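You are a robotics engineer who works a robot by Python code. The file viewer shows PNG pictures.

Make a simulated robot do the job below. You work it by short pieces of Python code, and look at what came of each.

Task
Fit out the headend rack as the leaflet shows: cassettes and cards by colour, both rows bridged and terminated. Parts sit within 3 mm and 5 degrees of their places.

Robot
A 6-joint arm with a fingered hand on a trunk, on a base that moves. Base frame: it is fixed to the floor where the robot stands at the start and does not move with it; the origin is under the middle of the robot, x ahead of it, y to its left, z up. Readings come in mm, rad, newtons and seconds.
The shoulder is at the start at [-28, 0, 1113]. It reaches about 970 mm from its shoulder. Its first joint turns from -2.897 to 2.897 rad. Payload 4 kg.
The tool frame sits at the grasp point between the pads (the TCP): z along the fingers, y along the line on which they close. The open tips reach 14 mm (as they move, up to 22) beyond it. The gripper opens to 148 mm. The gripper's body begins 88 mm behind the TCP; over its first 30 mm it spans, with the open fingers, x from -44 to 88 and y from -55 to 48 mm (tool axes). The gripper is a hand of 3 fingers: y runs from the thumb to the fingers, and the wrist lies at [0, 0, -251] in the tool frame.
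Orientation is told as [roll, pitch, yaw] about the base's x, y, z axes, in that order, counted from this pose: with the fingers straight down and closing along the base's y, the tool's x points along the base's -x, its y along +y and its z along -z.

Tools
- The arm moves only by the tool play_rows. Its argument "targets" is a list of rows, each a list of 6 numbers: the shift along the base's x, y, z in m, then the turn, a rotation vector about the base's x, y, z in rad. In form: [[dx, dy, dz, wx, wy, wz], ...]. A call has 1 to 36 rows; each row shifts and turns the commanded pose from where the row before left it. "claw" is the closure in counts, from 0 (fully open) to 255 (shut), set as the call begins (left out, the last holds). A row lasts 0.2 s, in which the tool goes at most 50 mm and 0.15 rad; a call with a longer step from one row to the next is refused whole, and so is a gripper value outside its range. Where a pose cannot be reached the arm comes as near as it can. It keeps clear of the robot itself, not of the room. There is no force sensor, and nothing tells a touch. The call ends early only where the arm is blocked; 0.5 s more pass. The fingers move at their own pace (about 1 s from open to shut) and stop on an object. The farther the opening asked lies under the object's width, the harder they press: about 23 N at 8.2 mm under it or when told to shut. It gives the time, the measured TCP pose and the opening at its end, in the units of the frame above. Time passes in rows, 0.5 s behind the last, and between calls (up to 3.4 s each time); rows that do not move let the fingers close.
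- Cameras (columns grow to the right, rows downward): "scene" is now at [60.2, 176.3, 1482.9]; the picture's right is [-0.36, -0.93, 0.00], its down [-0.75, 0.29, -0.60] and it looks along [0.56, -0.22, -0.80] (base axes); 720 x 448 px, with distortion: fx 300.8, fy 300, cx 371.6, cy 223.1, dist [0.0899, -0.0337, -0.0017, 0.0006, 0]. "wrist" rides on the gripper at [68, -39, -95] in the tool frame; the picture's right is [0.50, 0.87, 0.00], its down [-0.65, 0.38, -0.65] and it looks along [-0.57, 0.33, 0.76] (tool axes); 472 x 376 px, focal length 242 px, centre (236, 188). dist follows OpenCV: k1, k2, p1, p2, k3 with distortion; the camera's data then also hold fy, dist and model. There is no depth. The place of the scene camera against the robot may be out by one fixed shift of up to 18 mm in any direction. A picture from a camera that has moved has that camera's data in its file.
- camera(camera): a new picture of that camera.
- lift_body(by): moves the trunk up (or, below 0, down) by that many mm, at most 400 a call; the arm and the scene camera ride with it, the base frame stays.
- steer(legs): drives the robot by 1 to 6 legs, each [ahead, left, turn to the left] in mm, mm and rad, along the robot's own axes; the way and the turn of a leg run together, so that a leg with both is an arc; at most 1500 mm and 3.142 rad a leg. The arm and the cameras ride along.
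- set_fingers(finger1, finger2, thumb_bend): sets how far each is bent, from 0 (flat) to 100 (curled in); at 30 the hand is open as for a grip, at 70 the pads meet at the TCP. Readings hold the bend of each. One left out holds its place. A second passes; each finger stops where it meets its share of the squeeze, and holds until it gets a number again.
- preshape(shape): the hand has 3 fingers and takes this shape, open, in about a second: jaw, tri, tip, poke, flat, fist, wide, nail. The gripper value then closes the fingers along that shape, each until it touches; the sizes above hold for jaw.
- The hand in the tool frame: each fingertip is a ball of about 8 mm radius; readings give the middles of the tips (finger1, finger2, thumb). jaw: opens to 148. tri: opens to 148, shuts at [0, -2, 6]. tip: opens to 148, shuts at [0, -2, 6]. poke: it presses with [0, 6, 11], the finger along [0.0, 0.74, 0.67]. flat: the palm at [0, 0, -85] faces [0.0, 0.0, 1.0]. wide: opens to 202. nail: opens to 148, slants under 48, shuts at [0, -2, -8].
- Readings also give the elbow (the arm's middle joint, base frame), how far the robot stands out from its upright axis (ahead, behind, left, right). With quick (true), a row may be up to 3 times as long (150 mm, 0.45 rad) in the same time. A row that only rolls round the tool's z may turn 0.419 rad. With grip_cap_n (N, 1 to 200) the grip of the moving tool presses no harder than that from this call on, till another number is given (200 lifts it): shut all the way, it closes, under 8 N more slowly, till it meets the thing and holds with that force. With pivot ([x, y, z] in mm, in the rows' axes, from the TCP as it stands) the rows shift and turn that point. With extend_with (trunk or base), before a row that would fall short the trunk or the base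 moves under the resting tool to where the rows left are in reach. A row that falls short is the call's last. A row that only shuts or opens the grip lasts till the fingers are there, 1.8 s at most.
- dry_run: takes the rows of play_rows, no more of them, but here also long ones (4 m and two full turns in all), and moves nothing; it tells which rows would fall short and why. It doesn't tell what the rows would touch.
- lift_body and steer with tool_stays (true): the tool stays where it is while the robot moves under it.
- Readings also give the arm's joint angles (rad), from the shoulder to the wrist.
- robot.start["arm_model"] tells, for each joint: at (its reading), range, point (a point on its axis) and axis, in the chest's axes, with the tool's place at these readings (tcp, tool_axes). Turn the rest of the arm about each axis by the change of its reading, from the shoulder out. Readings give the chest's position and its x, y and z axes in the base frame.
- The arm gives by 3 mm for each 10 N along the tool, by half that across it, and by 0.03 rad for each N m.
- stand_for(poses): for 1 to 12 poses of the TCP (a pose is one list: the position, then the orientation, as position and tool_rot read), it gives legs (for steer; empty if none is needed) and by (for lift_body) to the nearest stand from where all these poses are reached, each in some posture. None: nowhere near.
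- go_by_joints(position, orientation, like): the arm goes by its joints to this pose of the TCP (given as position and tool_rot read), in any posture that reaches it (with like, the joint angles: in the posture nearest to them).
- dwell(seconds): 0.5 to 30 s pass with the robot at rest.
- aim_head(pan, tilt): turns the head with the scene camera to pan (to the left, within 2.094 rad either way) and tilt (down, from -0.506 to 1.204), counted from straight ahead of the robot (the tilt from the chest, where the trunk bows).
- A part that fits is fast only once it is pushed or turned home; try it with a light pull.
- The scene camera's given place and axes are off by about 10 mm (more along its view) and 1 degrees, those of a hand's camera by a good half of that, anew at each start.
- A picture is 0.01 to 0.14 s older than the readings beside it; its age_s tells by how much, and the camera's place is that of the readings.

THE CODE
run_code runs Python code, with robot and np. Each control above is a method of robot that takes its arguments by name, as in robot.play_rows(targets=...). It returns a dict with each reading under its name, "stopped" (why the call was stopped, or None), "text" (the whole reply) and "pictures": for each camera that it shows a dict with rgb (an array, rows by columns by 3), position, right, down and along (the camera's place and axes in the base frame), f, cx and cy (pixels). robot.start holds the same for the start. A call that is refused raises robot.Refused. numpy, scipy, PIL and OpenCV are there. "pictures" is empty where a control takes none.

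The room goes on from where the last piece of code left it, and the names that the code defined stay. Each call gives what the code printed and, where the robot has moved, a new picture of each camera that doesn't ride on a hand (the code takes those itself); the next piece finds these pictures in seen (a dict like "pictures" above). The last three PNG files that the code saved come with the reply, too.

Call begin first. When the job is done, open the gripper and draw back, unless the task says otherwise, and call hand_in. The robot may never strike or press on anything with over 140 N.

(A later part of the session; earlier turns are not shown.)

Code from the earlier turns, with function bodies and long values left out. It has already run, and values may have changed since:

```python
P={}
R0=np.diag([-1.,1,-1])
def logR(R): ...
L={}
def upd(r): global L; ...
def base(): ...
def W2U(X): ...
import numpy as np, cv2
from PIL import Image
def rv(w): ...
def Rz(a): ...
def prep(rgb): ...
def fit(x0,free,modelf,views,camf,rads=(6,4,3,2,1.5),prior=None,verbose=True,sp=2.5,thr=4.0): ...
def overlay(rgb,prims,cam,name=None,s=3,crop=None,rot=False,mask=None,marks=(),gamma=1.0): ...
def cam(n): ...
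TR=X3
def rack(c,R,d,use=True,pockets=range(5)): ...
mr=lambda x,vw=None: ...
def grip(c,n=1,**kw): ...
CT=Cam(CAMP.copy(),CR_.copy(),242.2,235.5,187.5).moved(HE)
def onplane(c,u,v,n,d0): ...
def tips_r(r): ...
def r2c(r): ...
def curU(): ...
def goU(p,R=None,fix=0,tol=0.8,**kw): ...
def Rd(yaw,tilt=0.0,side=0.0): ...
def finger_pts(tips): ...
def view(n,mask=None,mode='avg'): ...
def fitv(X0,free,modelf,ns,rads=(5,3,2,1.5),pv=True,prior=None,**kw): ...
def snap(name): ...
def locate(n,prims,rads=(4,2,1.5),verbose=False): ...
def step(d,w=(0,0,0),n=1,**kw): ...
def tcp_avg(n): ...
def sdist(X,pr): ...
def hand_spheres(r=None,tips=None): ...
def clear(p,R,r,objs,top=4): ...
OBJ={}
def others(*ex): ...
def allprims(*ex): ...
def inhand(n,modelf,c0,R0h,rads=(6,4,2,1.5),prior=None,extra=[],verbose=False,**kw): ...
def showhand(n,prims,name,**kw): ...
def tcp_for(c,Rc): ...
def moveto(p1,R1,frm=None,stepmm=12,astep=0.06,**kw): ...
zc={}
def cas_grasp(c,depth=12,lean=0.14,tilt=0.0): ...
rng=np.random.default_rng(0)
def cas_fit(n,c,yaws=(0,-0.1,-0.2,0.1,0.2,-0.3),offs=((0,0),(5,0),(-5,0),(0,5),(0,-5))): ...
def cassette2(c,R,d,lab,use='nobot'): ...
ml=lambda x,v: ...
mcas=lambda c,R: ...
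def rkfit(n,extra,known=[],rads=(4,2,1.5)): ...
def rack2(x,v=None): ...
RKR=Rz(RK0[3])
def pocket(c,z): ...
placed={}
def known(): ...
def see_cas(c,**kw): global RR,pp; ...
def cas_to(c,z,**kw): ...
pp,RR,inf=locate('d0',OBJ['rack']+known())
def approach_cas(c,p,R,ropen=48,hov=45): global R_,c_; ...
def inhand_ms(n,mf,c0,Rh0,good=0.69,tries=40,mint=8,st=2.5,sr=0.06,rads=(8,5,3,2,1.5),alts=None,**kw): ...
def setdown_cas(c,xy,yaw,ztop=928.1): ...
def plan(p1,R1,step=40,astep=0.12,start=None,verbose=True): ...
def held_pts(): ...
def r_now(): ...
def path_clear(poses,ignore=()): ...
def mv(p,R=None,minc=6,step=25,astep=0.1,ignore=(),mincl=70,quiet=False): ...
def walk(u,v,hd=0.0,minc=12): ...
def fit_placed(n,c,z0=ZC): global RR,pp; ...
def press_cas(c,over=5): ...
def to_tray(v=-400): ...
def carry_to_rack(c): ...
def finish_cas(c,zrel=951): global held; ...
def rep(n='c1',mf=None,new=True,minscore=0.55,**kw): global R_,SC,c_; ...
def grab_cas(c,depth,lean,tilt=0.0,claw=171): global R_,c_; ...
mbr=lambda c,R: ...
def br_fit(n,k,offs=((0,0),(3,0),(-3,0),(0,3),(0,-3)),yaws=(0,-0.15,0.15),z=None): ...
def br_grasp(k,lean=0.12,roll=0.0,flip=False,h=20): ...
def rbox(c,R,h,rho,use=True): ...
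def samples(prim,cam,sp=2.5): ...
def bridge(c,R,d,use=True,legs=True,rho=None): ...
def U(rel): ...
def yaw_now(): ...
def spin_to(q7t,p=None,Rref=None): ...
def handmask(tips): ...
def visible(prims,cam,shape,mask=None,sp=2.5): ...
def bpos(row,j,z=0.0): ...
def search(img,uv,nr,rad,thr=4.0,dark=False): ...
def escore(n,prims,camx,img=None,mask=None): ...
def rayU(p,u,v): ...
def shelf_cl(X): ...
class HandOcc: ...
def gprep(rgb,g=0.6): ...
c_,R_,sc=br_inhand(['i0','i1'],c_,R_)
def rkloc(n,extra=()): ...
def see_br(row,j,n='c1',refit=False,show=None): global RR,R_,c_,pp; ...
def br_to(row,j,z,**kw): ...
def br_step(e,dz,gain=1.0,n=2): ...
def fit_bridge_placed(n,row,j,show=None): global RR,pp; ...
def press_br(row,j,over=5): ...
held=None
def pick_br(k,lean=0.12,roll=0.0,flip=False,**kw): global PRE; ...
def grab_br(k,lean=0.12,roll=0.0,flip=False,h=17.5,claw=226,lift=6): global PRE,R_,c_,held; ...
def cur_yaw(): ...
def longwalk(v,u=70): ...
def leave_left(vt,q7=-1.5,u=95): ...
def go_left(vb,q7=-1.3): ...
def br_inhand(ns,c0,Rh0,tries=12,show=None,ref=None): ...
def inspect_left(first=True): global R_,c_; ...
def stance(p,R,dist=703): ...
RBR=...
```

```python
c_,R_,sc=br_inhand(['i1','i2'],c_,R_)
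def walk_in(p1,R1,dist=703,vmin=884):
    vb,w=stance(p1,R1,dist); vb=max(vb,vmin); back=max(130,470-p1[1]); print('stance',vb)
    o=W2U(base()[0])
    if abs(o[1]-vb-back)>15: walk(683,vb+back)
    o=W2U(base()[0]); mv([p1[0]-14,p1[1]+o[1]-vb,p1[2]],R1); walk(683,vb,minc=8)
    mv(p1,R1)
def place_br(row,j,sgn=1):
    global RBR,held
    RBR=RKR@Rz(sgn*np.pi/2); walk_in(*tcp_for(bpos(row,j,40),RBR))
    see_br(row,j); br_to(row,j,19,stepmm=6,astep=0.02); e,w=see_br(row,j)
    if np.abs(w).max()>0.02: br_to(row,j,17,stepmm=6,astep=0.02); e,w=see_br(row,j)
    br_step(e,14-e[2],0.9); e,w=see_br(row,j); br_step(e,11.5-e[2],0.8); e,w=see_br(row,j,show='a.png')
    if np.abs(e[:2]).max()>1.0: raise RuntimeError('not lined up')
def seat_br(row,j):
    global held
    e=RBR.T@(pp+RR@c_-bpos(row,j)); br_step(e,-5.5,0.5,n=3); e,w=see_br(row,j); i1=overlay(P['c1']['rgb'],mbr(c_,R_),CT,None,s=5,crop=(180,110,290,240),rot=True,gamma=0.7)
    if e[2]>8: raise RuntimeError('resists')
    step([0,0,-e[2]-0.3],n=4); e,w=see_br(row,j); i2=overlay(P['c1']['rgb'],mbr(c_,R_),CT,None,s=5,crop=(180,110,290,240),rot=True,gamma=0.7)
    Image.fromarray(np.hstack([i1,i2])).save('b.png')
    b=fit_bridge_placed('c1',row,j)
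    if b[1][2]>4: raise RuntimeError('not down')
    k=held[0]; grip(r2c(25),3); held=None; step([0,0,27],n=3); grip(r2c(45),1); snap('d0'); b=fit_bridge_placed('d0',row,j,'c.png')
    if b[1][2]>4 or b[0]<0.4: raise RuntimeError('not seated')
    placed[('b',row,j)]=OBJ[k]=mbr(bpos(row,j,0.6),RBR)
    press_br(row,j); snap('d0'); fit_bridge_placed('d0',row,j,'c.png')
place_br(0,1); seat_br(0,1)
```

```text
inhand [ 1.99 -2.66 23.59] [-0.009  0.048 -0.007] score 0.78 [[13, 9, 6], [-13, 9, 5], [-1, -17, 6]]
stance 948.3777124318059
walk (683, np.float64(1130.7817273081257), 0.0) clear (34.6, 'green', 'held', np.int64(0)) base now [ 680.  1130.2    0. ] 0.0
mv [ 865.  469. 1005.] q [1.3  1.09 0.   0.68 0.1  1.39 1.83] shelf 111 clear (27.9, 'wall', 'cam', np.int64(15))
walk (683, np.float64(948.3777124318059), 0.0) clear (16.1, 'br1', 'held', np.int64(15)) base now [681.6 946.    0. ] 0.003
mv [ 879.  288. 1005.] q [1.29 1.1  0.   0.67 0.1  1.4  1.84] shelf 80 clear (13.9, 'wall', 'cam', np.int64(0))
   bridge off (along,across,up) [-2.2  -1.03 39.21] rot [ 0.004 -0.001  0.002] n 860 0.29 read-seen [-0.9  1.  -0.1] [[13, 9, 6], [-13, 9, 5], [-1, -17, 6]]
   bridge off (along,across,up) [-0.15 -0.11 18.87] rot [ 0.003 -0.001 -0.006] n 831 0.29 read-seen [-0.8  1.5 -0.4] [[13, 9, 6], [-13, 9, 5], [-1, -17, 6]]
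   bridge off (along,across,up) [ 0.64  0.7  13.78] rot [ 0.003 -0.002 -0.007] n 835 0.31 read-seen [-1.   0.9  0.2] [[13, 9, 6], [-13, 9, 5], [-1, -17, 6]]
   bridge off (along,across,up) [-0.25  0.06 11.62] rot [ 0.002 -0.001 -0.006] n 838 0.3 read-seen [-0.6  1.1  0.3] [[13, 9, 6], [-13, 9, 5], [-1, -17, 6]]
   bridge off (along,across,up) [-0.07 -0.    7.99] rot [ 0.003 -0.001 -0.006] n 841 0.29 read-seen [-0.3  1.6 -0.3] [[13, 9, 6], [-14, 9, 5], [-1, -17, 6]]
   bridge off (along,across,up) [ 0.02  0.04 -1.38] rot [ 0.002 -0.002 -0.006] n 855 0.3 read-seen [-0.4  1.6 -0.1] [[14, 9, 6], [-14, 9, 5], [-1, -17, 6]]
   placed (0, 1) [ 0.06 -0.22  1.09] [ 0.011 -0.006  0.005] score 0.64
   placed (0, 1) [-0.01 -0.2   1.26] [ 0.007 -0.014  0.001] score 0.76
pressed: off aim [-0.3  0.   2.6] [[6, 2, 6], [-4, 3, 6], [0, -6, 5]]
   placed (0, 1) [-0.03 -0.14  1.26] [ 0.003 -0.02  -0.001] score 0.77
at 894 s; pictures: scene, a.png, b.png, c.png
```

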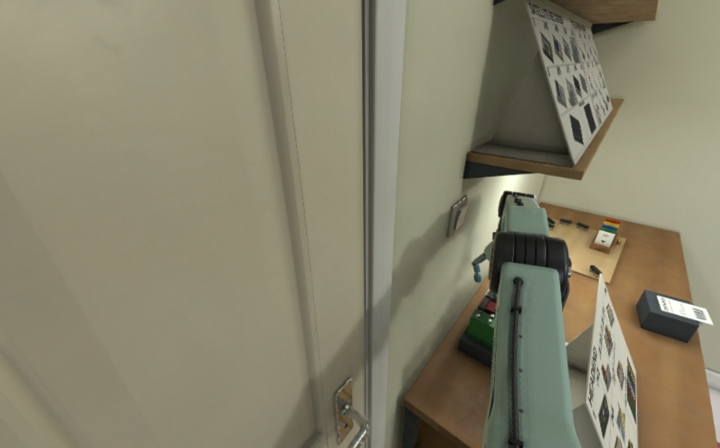

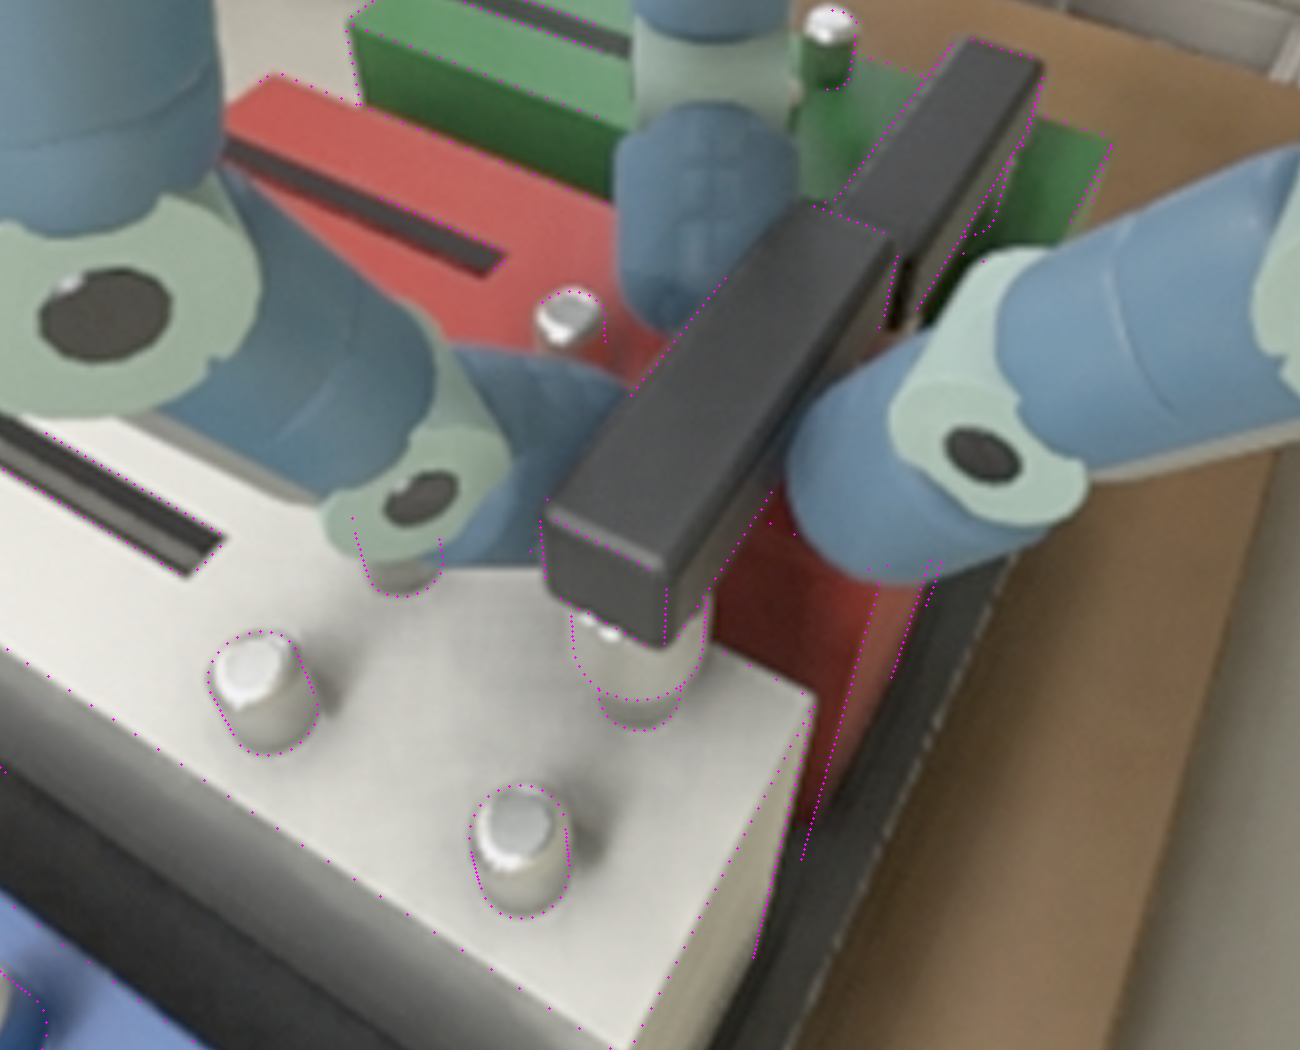

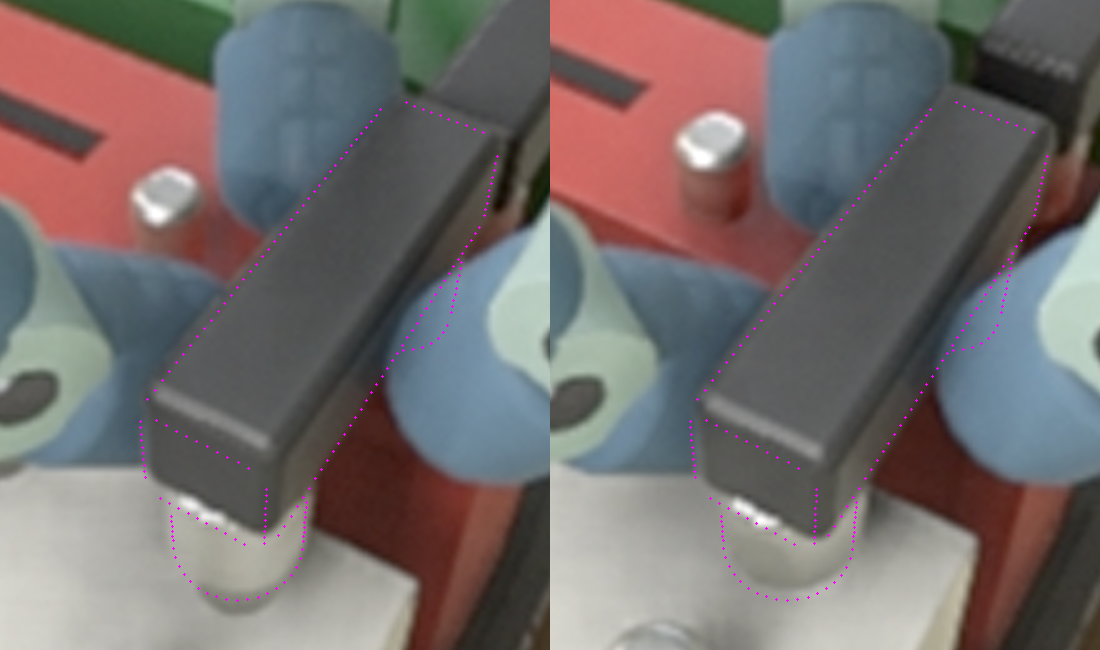

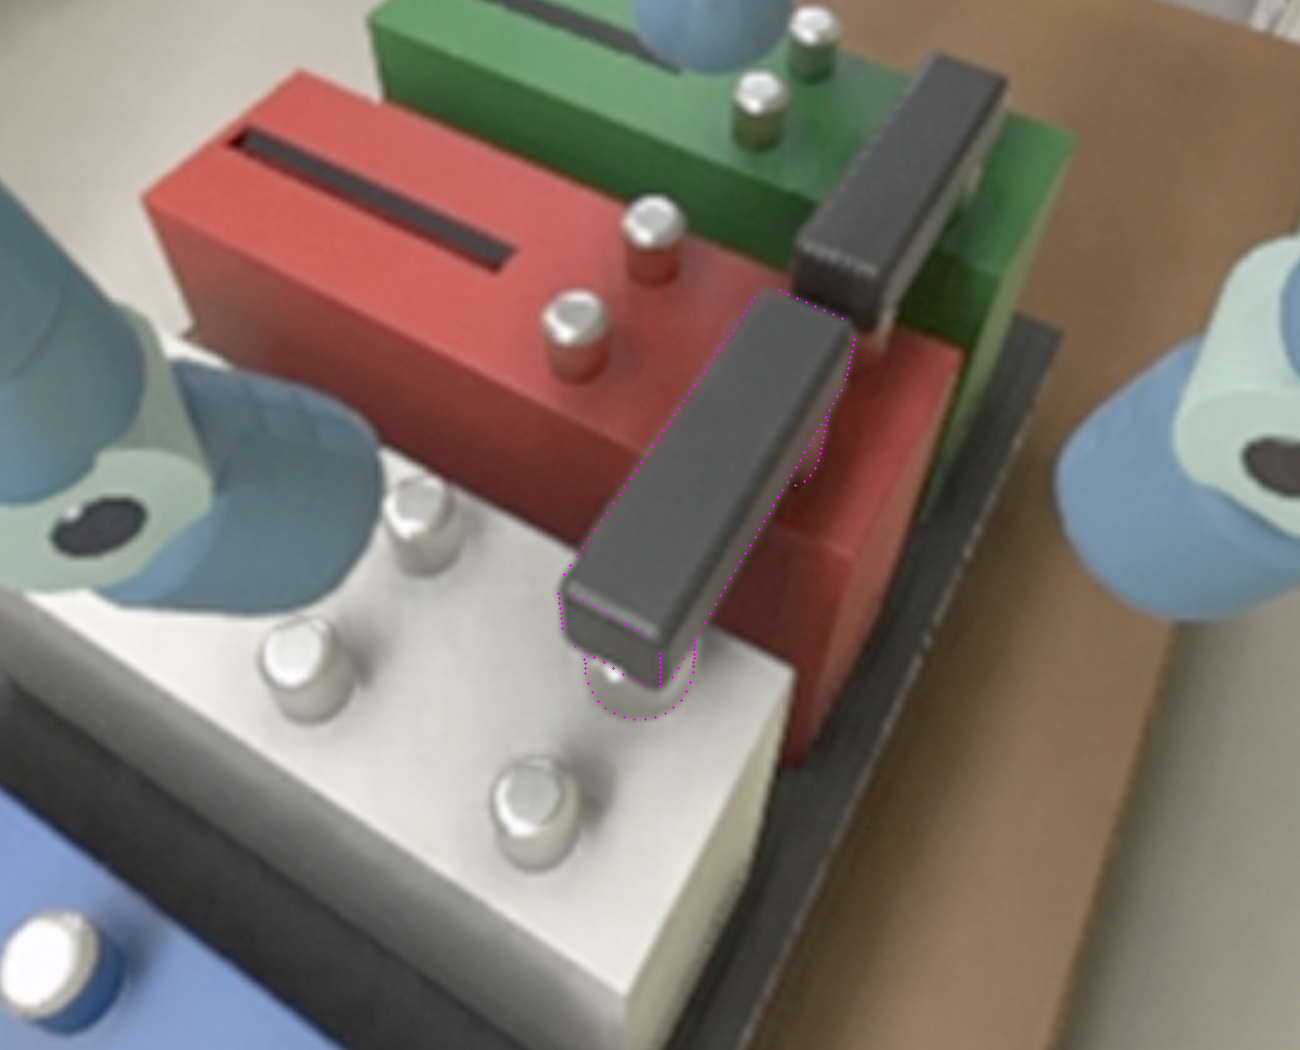

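```python
import inspect
print(curU(), base())
names=['step','grip','mv','walk','longwalk','leave_left','pick_br','grab_br','br_grasp','go_left','inspect_left','br_inhand','place_br','seat_br','walk_in','spin_to','moveto','Rd','bpos','tcp_for']
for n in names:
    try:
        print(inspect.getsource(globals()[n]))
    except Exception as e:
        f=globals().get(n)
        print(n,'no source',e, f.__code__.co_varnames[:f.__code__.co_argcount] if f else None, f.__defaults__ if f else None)
```

```text
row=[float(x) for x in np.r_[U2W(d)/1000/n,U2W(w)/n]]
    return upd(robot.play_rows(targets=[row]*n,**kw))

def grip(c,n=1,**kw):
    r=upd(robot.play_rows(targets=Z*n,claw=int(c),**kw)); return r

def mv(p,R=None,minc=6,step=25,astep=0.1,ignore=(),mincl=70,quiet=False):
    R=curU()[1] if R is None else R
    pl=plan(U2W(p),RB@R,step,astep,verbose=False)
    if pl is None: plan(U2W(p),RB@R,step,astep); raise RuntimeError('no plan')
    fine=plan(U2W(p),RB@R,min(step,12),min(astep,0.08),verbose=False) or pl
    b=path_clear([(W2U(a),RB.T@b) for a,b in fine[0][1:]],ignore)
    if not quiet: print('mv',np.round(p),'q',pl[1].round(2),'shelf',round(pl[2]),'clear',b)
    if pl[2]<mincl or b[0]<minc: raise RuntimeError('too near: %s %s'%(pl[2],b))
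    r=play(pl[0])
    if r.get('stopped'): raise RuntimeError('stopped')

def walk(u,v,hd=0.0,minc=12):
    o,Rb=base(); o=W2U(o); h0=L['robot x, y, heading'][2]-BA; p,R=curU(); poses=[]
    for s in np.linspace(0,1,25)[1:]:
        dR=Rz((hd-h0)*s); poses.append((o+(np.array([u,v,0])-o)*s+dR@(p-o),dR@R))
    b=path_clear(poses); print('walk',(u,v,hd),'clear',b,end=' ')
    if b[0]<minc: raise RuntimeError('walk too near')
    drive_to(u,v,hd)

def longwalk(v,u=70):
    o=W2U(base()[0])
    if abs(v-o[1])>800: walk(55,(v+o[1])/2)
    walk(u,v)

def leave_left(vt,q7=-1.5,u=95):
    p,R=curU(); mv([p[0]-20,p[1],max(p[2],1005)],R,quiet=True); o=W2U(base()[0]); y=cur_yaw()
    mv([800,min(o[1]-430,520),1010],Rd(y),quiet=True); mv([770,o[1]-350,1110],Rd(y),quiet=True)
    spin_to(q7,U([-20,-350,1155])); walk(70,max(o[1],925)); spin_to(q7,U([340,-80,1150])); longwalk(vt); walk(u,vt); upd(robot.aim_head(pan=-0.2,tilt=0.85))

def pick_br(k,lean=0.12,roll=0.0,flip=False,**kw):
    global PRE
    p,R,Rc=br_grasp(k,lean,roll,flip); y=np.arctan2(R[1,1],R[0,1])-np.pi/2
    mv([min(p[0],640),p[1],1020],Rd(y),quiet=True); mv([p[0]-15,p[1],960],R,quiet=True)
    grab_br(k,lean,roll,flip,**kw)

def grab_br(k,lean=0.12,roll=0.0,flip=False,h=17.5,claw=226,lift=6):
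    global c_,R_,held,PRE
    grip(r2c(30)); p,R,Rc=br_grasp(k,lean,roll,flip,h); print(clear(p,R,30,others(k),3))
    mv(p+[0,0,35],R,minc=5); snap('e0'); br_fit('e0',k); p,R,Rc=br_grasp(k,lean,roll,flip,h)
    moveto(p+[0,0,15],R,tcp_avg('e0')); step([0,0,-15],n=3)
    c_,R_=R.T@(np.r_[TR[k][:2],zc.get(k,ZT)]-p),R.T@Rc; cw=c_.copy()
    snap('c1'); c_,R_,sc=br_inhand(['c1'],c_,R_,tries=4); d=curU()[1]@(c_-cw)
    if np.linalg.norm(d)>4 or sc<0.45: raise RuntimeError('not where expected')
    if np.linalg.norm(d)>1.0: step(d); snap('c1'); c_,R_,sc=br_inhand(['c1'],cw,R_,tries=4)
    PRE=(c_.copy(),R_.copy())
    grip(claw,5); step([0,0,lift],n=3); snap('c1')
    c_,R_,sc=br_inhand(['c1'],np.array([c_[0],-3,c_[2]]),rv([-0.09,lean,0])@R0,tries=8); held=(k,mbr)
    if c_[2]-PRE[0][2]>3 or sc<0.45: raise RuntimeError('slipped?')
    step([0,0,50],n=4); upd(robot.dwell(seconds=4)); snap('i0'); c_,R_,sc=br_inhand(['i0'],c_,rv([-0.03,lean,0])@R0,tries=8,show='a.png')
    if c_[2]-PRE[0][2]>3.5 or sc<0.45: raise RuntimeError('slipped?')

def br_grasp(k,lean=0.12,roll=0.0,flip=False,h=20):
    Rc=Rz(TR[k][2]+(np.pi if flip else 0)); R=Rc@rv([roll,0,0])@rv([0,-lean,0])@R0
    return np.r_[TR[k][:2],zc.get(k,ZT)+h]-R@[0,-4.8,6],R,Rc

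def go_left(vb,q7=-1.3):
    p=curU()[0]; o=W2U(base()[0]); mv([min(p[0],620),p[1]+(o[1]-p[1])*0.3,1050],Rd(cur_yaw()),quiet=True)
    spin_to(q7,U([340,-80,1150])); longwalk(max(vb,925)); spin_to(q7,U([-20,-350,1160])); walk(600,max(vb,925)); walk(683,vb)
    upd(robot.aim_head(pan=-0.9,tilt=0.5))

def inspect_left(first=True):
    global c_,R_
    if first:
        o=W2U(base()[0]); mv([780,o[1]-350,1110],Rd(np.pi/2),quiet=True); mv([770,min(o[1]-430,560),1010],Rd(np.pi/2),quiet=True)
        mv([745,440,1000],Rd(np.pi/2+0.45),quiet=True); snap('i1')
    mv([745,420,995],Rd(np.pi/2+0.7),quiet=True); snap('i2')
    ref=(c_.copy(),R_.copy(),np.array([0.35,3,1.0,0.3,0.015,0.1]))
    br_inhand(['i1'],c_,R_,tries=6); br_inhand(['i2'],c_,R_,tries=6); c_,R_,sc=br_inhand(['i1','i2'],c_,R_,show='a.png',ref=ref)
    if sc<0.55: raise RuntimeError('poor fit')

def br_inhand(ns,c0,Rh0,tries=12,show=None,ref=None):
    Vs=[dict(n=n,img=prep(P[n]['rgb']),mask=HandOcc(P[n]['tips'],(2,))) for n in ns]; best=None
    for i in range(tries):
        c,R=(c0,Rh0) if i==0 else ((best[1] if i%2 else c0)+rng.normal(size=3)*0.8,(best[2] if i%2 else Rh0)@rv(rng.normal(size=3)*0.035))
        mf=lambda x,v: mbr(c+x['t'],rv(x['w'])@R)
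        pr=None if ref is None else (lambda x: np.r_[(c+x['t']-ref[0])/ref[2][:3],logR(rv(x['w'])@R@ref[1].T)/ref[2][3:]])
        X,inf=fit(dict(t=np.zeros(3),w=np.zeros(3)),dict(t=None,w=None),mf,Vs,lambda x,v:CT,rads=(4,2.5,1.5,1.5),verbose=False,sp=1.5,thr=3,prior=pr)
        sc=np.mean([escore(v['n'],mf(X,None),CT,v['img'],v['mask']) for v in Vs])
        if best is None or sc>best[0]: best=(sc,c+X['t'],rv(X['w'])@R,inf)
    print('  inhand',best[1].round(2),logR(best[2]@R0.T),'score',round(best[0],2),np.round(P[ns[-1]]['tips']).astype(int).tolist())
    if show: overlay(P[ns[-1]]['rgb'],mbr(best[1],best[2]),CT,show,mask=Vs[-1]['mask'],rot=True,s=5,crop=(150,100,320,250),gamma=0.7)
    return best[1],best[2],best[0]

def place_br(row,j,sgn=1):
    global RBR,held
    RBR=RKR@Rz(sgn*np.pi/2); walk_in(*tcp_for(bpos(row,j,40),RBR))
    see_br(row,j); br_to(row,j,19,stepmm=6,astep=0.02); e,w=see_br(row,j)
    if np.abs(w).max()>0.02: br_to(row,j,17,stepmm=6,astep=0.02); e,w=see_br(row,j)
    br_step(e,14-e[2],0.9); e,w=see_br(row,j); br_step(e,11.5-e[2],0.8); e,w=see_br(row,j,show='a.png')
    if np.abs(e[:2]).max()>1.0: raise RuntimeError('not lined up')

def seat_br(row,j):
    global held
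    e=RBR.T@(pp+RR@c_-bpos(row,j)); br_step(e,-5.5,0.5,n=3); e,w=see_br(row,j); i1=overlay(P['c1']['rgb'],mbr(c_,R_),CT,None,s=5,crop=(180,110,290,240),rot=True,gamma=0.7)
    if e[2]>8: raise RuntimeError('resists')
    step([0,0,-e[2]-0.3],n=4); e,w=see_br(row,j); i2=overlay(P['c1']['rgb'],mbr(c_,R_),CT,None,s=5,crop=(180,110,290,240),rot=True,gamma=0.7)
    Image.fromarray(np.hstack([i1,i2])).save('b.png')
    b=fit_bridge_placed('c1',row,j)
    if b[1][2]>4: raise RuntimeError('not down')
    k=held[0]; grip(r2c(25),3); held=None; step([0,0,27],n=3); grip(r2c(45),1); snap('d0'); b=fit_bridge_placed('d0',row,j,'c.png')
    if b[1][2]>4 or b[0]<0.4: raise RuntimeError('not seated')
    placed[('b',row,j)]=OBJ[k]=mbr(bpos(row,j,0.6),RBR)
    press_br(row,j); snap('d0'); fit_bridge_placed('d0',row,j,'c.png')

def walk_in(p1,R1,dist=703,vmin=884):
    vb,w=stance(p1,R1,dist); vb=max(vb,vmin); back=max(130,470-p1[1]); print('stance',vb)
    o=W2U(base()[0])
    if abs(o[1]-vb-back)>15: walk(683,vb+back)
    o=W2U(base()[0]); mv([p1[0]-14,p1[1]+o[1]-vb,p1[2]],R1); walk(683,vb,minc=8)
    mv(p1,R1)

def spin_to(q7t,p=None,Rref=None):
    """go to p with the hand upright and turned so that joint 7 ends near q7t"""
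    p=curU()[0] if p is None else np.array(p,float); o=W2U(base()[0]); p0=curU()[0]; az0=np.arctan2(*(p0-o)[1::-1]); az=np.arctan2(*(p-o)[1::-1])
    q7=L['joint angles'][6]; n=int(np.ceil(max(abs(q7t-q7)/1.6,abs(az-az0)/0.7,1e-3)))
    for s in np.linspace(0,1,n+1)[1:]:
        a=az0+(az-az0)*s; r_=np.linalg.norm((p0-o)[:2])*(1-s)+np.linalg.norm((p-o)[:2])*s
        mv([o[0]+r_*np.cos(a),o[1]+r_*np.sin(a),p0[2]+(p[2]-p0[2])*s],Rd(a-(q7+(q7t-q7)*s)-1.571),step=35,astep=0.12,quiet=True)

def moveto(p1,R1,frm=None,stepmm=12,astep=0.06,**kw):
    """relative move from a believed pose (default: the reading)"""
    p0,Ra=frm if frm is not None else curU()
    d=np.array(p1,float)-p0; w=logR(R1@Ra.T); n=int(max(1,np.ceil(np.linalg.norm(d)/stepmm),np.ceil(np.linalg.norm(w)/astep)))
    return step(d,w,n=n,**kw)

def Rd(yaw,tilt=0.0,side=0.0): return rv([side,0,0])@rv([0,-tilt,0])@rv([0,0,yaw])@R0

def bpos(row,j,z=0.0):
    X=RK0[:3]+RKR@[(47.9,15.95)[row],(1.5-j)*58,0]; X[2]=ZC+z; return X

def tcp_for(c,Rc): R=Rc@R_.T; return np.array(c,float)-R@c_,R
at 894 s; pictures: none, as the robot has not moved
```

```python
print(curU(), base(), L['joint angles'])
print(TR); print(zc)
```

```text
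(array([879.003, 287.328, 998.3  ]), array([[-0.015, -1.   ,  0.009],
       [-0.999,  0.015,  0.048],
       [-0.048, -0.008, -0.999]])) (array([ 584.8, 1008.3,    0. ]), array([[ 0.995, -0.102,  0.   ],
       [ 0.102,  0.995,  0.   ],
       [ 0.   ,  0.   ,  1.   ]])) [1.292, 1.094, 0.0, 0.693, 0.101, 1.377, 1.847]
{'he': array([ 3.239, -1.99 ,  5.051,  0.012,  0.011, -0.004]), 'd': array([ 64.741,  19.902,  91.322,  15.932,  47.841,  10.978,   4.382,  10.02 , -61.523,  -4.154,   3.253]), 'z': array([928.11]), 'yellow': array([ 785.598, -286.264,    3.028]), 'red': array([ 747.201, -416.131,    1.08 ]), 'green': array([ 772.194, -427.46 ,   -1.604]), 'blue': array([ 747.623, -566.387,    3.277]), 'white': array([ 624.945, -360.496,    1.497]), 't0': array([ 0.006, -0.323, -0.343,  0.   ,  0.001,  0.   ]), 't1': array([ 0.36 , -0.11 ,  0.972,  0.   , -0.   , -0.001]), 't2': array([ 0.069,  0.146,  0.041, -0.   , -0.001, -0.002]), 't3': array([-0.106,  0.117,  0.038, -0.   ,  0.   ,  0.001]), 't4': array([ 0.201, -0.006,  0.146, -0.   ,  0.   ,  0.   ]), 't5': array([-0.272, -0.125, -0.823,  0.   , -0.   , -0.   ]), 't6': array([-0.453,  0.45 , -0.26 , -0.001, -0.   , -0.   ]), 't7': array([-0.083, -0.255, -0.101,  0.   , -0.001,  0.   ]), 'br0': array([ 643.791, -248.916,   -0.913]), 'br1': array([ 696.137, -313.979,    0.173]), 'br2': array([ 742.001, -519.243,    0.009]), 'br3': array([ 731.994, -638.765,   -0.36 ]), 'br4': array([ 803.619, -644.207,    0.065]), 'br5': array([ 861.857, -601.081,   -0.835]), 'br6': array([ 861.382, -544.659,   -0.36 ]), 'br7': array([ 881.693, -294.787,    1.558]), 'tm0': array([ 589.059, -574.533]), 'tm1': array([ 802.043, -255.48 ]), 'stand': array([ 640.13 , -546.147,   -0.072,   34.824,   94.371,   24.056]), 'cd': array([ 26.766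,   0.6  ,  68.   , 916.386,  37.854,   0.   ]), 'bd': array([24.269,  6.463, 11.736, 13.644, 18.04 ,  6.211]), 'td': array([ 6.592, 20.517]), 'tray': array([ 741.811, -448.708,   -0.071,  164.281,  219.057,  828.219]), 'b0': array([ 0.383, -0.781,  0.077,  0.001,  0.   ,  0.   ]), 'b1': array([-0.407,  0.532,  0.429, -0.   , -0.   ,  0.   ]), 'b2': array([ 0.3  ,  0.353, -0.178, -0.   ,  0.001,  0.001])}
{'green': 928.1, 'yellow': 928.1}
at 894 s; pictures: none, as the robot has not moved
```

```python
def leave2(vt,q7=-1.5,u=95):
    p,R=curU(); mv([p[0]-15,p[1],max(p[2],1008)],R,quiet=True); o=W2U(base()[0])
    walk(683,o[1]+max(0,470-p[1]))
    leave_left(vt,q7,u)
for k,lean in (('br0',0.0),('br0',0.05)):
    p,R,Rc=br_grasp(k,lean,0,False,17.5); print(k,clear(p,R,30,others(k)), np.round(p-R[:,2]*251))
leave2(-260)
print(curU()[0],W2U(base()[0]),L['joint angles'])
```

```text
br0 [(9.0, 'tray', 'f20'), (15.2, 'bench', 'f10'), (62.9, 'printer', 'cam'), (93.6, 'tm1', 'f21')] [ 648. -246. 1103.]
br0 [(8.7, 'tray', 'f10'), (13.9, 'bench', 'f10'), (56.6, 'printer', 'cam'), (95.7, 'tm1', 'f21')] [ 640. -236. 1102.]
walk (683, np.float64(1128.234506851416), 0.0) clear (22.0, 'wall', 'th1', np.int64(0)) base now [ 683.  1128.1    0. ] -0.005
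walk (70, np.float64(1128.3117397462115), 0.0) clear (138.1, 'leaflet', 'f20', np.int64(0)) base now [  61.5 1122.8    0. ] 0.005
walk (55, np.float64(431.37578242189977), 0.0) clear (197.0, 'leaflet', 'f20', np.int64(15)) base now [ 54.4 435.    0. ] 0.0
walk (70, -260, 0.0) clear (204.6, 'leaflet', 'f20', np.int64(0)) base now [  70.  -266.2    0. ] 0.0
walk (95, -260, 0.0) clear (271.5, 'printer', 'f10', np.int64(23)) base now [  95.9 -262.1    0. ] 0.003
[ 436.682 -341.533 1150.   ] [  95.967 -262.068    0.   ] [0.239, -0.077, 0.0, 2.084, 0.026, 1.051, -1.52]
at 933 s; pictures: scene
```

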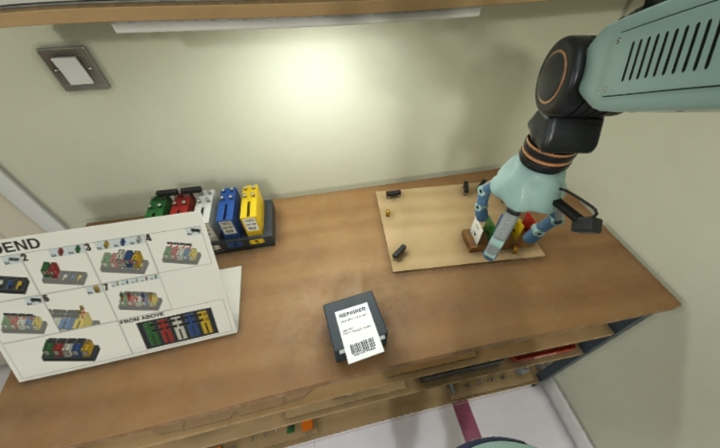

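```python
pick_br('br0',lean=0.03)
```

```text
[(9.0, 'tray', 'th0'), (14.4, 'bench', 'f10'), (59.1, 'printer', 'cam')]
mv [ 647. -246.  887.] q [-0.04  0.77  0.    1.6  -0.04  0.67 -0.58] shelf 209 clear (20.1, 'br0', 'f10', np.int64(6))
br0 [ 644.63  -249.458   -0.911] was [ 643.791 -248.916   -0.913] score 0.57
  inhand [-0.22 -4.54 22.45] [ 0.001  0.017 -0.031] score 0.46 [[26, 16, 4], [-26, 15, 6], [0, -30, 6]]
  inhand [ 0.56 -5.91 23.41] [0.009 0.019 0.007] score 0.53 [[26, 16, 4], [-26, 15, 6], [0, -30, 6]]
  inhand [ 2.48 -2.81 20.43] [-0.134  0.044 -0.039] score 0.61 [[7, 8, 3], [-6, 6, 2], [1, -17, 5]]
  inhand [-7.37  3.95 28.95] [-0.235 -0.29  -0.001] score 0.59 [[12, 8, 4], [-10, 8, 6], [-1, -19, 6]]
Traceback (most recent call last):
  File "code112", line 1, in <module>
    pick_br('br0',lean=0.03)
    ~~~~~~~^^^^^^^^^^^^^^^^^
  File "code103", line 16, in pick_br
    grab_br(k,lean,roll,flip,**kw)
    ~~~~~~~^^^^^^^^^^^^^^^^^^^^^^^
  File "code103", line 31, in grab_br
    if c_[2]-PRE[0][2]>3.5 or sc<0.45: raise RuntimeError('slipped?')
                                       ^^^^^^^^^^^^^^^^^^^^^^^^^^^^^^
RuntimeError: slipped?
at 949 s; pictures: scene, a.png
```

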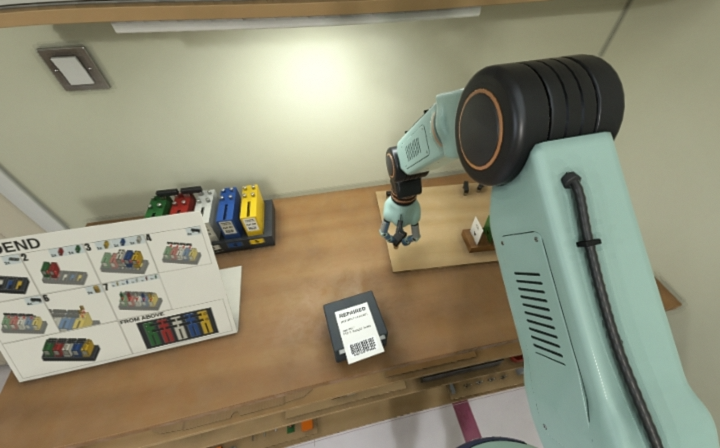

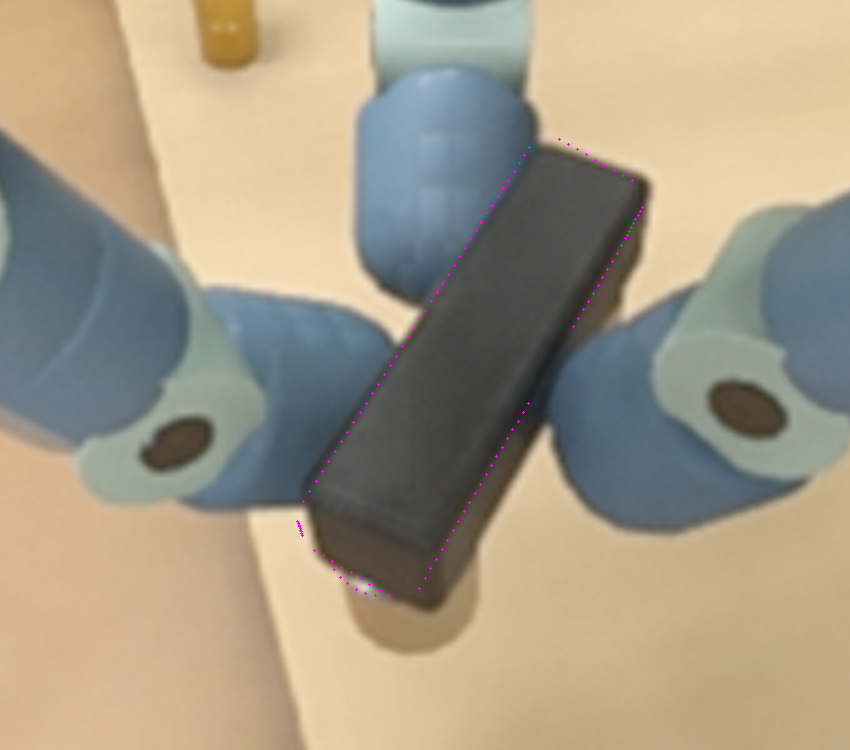

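```python
snap('i0')
for z0 in (20,22,24):
    a=br_inhand(['i0'],np.array([1.0,-4.8,z0]),rv([-0.02,0.02,0])@R0,tries=5)
ref=(np.array([1.0,-4.8,22]),rv([-0.02,0.02,0])@R0,np.array([1.5,1,1.5,0.05,0.05,0.05]))
c_,R_,sc=br_inhand(['i0'],ref[0],ref[1],tries=8,ref=ref,show='a.png'); print(held)
```

```text
inhand [ 0.89 -4.24 23.38] [ 0.022  0.001 -0.043] score 0.55 [[12, 8, 4], [-10, 8, 6], [-1, -19, 6]]
  inhand [ 0.41 -4.21 23.84] [ 0.029 -0.03  -0.031] score 0.56 [[12, 8, 4], [-10, 8, 6], [-1, -19, 6]]
  inhand [ 0.87 -4.25 23.41] [ 0.023 -0.001 -0.041] score 0.54 [[12, 8, 4], [-10, 8, 6], [-1, -19, 6]]
  inhand [ 0.64 -4.26 23.57] [ 0.026 -0.025 -0.033] score 0.56 [[12, 8, 4], [-10, 8, 6], [-1, -19, 6]]
('br0', <function <lambda> at 0x7fbe7d99aa20>)
at 949 s; pictures: a.png
```

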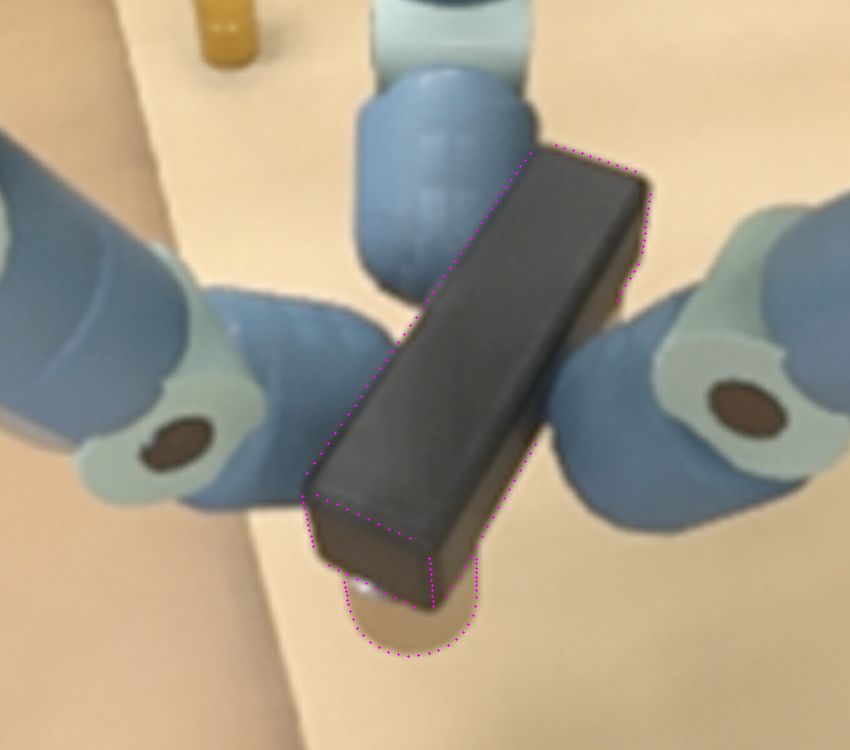

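```python
go_left(1110,q7=1.8)
inspect_left()
c_,R_,sc=br_inhand(['i1','i2'],c_,R_,show='a.png')
```

```text
walk (55, np.float64(423.9706983776208), 0.0) clear (205.8, 'leaflet', 'held', np.int64(17)) base now [ 57.7 418.8   0. ] -0.008
walk (70, 1110, 0.0) clear (200.7, 'leaflet', 'held', np.int64(8)) base now [  67.1 1107.6    0. ] 0.004
walk (600, 1110, 0.0) clear (148.2, 'leaflet', 'held', np.int64(23)) base now [ 601.1 1107.6    0. ] -0.008
walk (683, 1110, 0.0) clear (133.8, 'leaflet', 'held', np.int64(15)) base now [ 681.5 1106.1    0. ] 0.002
  inhand [-0.01 -3.44 24.68] [-0.013 -0.027 -0.016] score 0.67 [[14, 8, 6], [-12, 8, 6], [0, -17, 6]]
  inhand [-0.63 -3.44 25.18] [-0.004 -0.072 -0.002] score 0.79 [[14, 8, 6], [-12, 8, 6], [0, -17, 6]]
  inhand [ 0.11 -3.59 24.48] [-0.009 -0.054 -0.008] score 0.72 [[14, 8, 6], [-12, 8, 6], [0, -17, 6]]
  inhand [-0.66 -3.44 25.2 ] [-0.004 -0.072 -0.002] score 0.77 [[14, 8, 6], [-12, 8, 6], [0, -17, 6]]
at 986 s; pictures: scene, a.png
```

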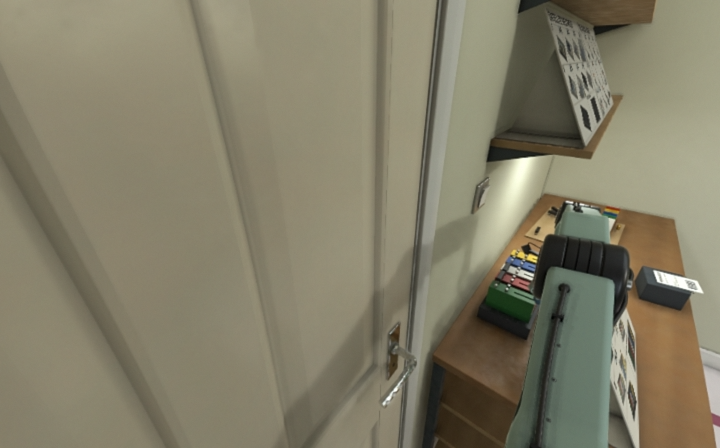

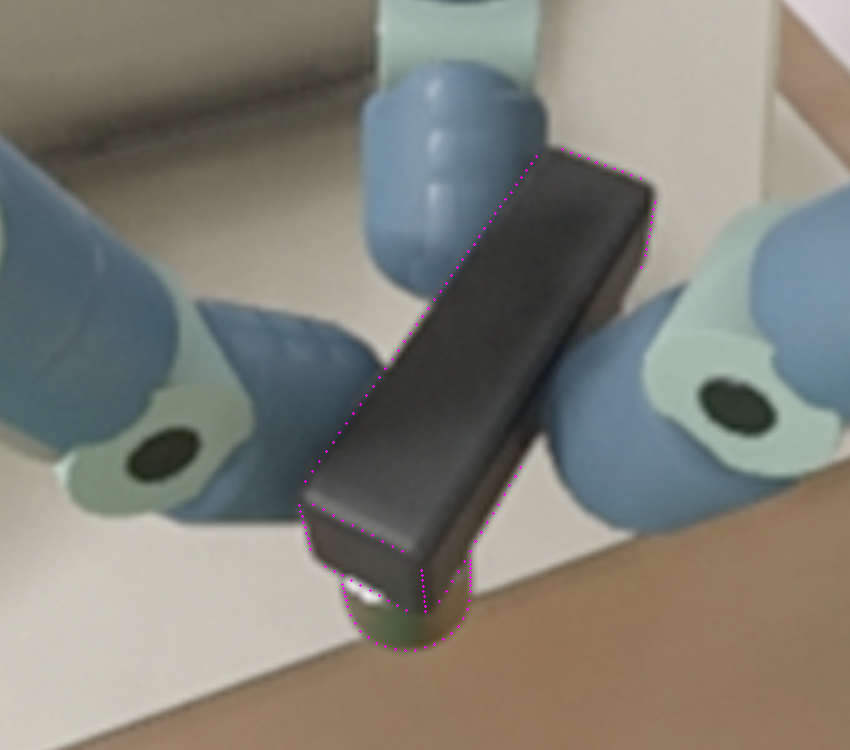

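```python
place_br(0,2,1)
```

```text
stance 920.7098698376834
walk (683, np.float64(1160.812835661867), 0.0) clear (29.0, 'green', 'held', np.int64(0)) base now [ 686.  1164.9    0. ] -0.003
mv [ 864.  474. 1006.] q [1.31 1.09 0.   0.69 0.06 1.28 1.82] shelf 124 clear (27.9, 'wall', 'cam', np.int64(10))
walk (683, np.float64(920.7098698376834), 0.0) clear (14.6, 'br2', 'held', np.int64(17)) base now [686.  921.5   0. ] 0.002
mv [ 878.  230. 1006.] q [1.29 1.09 0.   0.67 0.06 1.29 1.85] shelf 75 clear (13.9, 'wall', 'cam', np.int64(1))
   bridge off (along,across,up) [ 0.21 -1.99 39.76] rot [ 0.001 -0.007  0.003] n 1117 0.28 read-seen [-0.7  1.2  0.1] [[14, 8, 6], [-12, 8, 6], [0, -17, 6]]
   bridge off (along,across,up) [-0.07  0.24 18.61] rot [ 0.001  0.005 -0.006] n 1146 0.3 read-seen [-0.6  0.4  0.1] [[14, 8, 6], [-12, 8, 6], [0, -17, 6]]
   bridge off (along,across,up) [-0.38 -0.07 14.6 ] rot [ 0.001  0.006 -0.006] n 1171 0.3 read-seen [ 0.4  0.7 -0.5] [[14, 8, 6], [-12, 8, 6], [0, -17, 6]]
   bridge off (along,across,up) [ 0.47  0.48 12.08] rot [ 0.002  0.006 -0.006] n 1164 0.31 read-seen [-1.   0.4  0.3] [[14, 8, 6], [-12, 8, 6], [0, -17, 6]]
at 995 s; pictures: scene, a.png
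```

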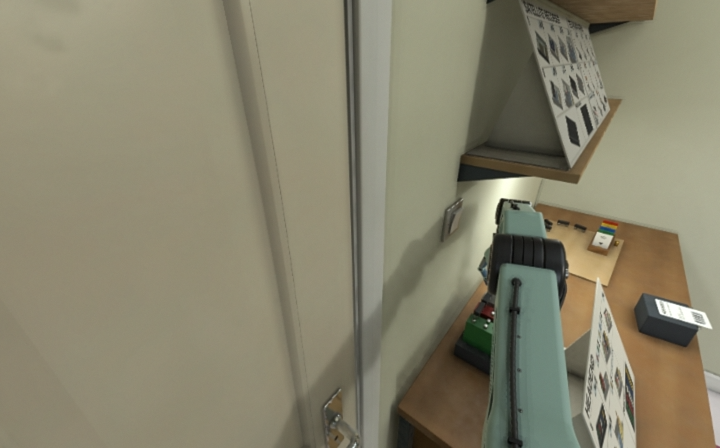

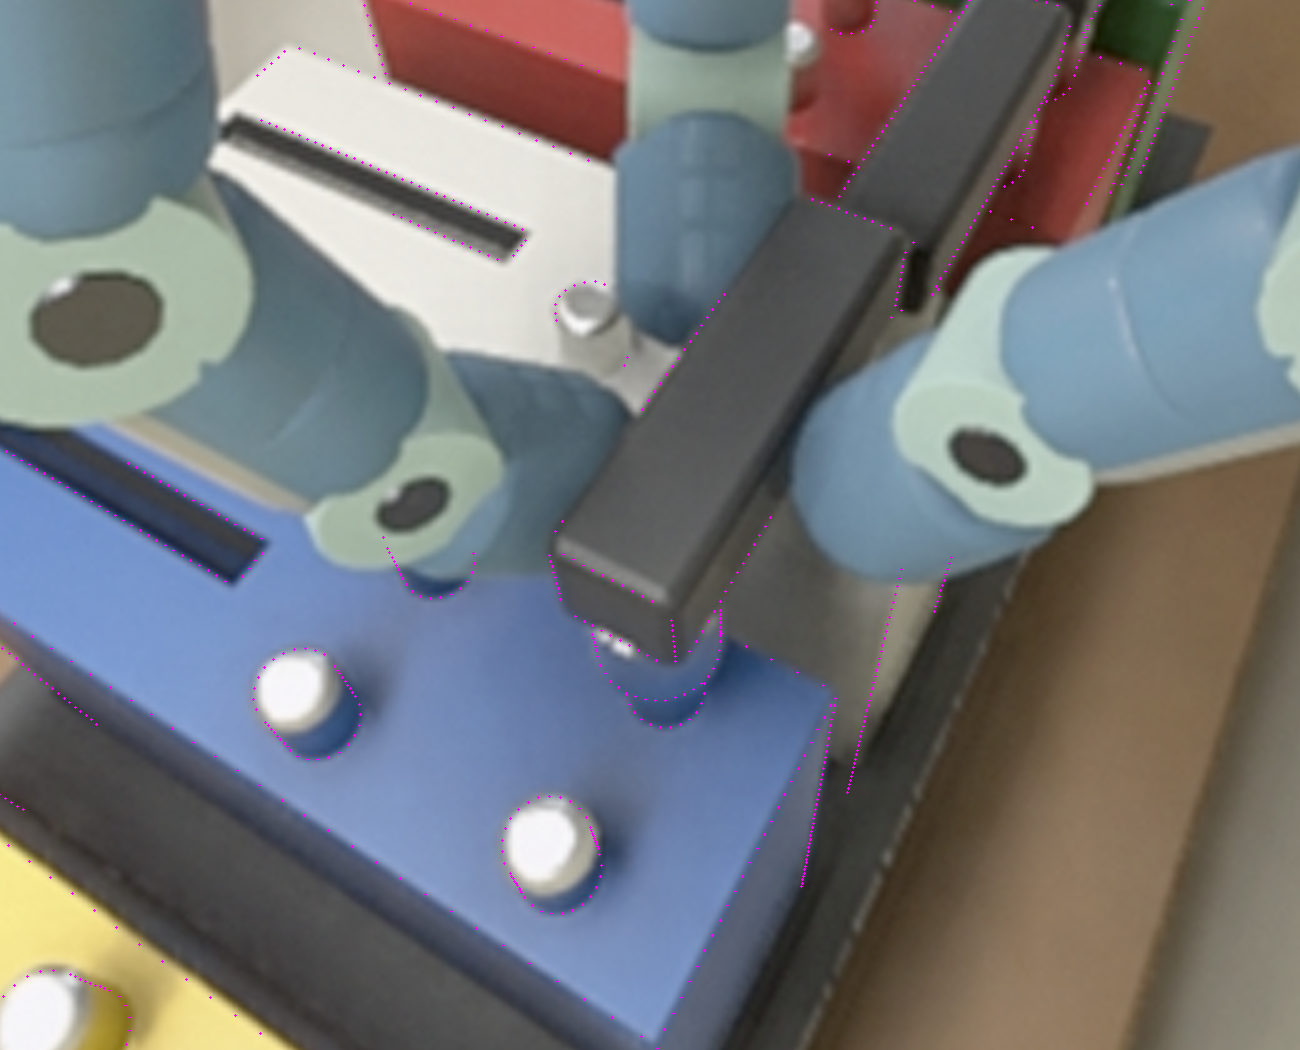

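```python
seat_br(0,2)
```

```text
bridge off (along,across,up) [-0.17  0.01  6.74] rot [ 0.002  0.007 -0.006] n 1213 0.33 read-seen [-0.2  1.  -0.4] [[14, 8, 6], [-14, 8, 5], [0, -17, 6]]
   bridge off (along,across,up) [-0.72  0.52 -0.42] rot [ 0.001  0.007 -0.006] n 1220 0.32 read-seen [-0.1  1.  -0.5] [[14, 8, 6], [-14, 8, 5], [0, -17, 6]]
   placed (0, 2) [-0.05  0.1   0.69] [-0.004 -0.02  -0.005] score 0.64
   placed (0, 2) [-0.03 -0.01  0.33] [-0.001 -0.014 -0.01 ] score 0.63
pressed: off aim [-0.   0.5  2.6] [[3, 5, 6], [-6, 4, 5], [1, -3, 6]]
   placed (0, 2) [ 0.06 -0.13  0.6 ] [ 0.006  0.017 -0.005] score 0.61
at 1007 s; pictures: scene, b.png, c.png
```

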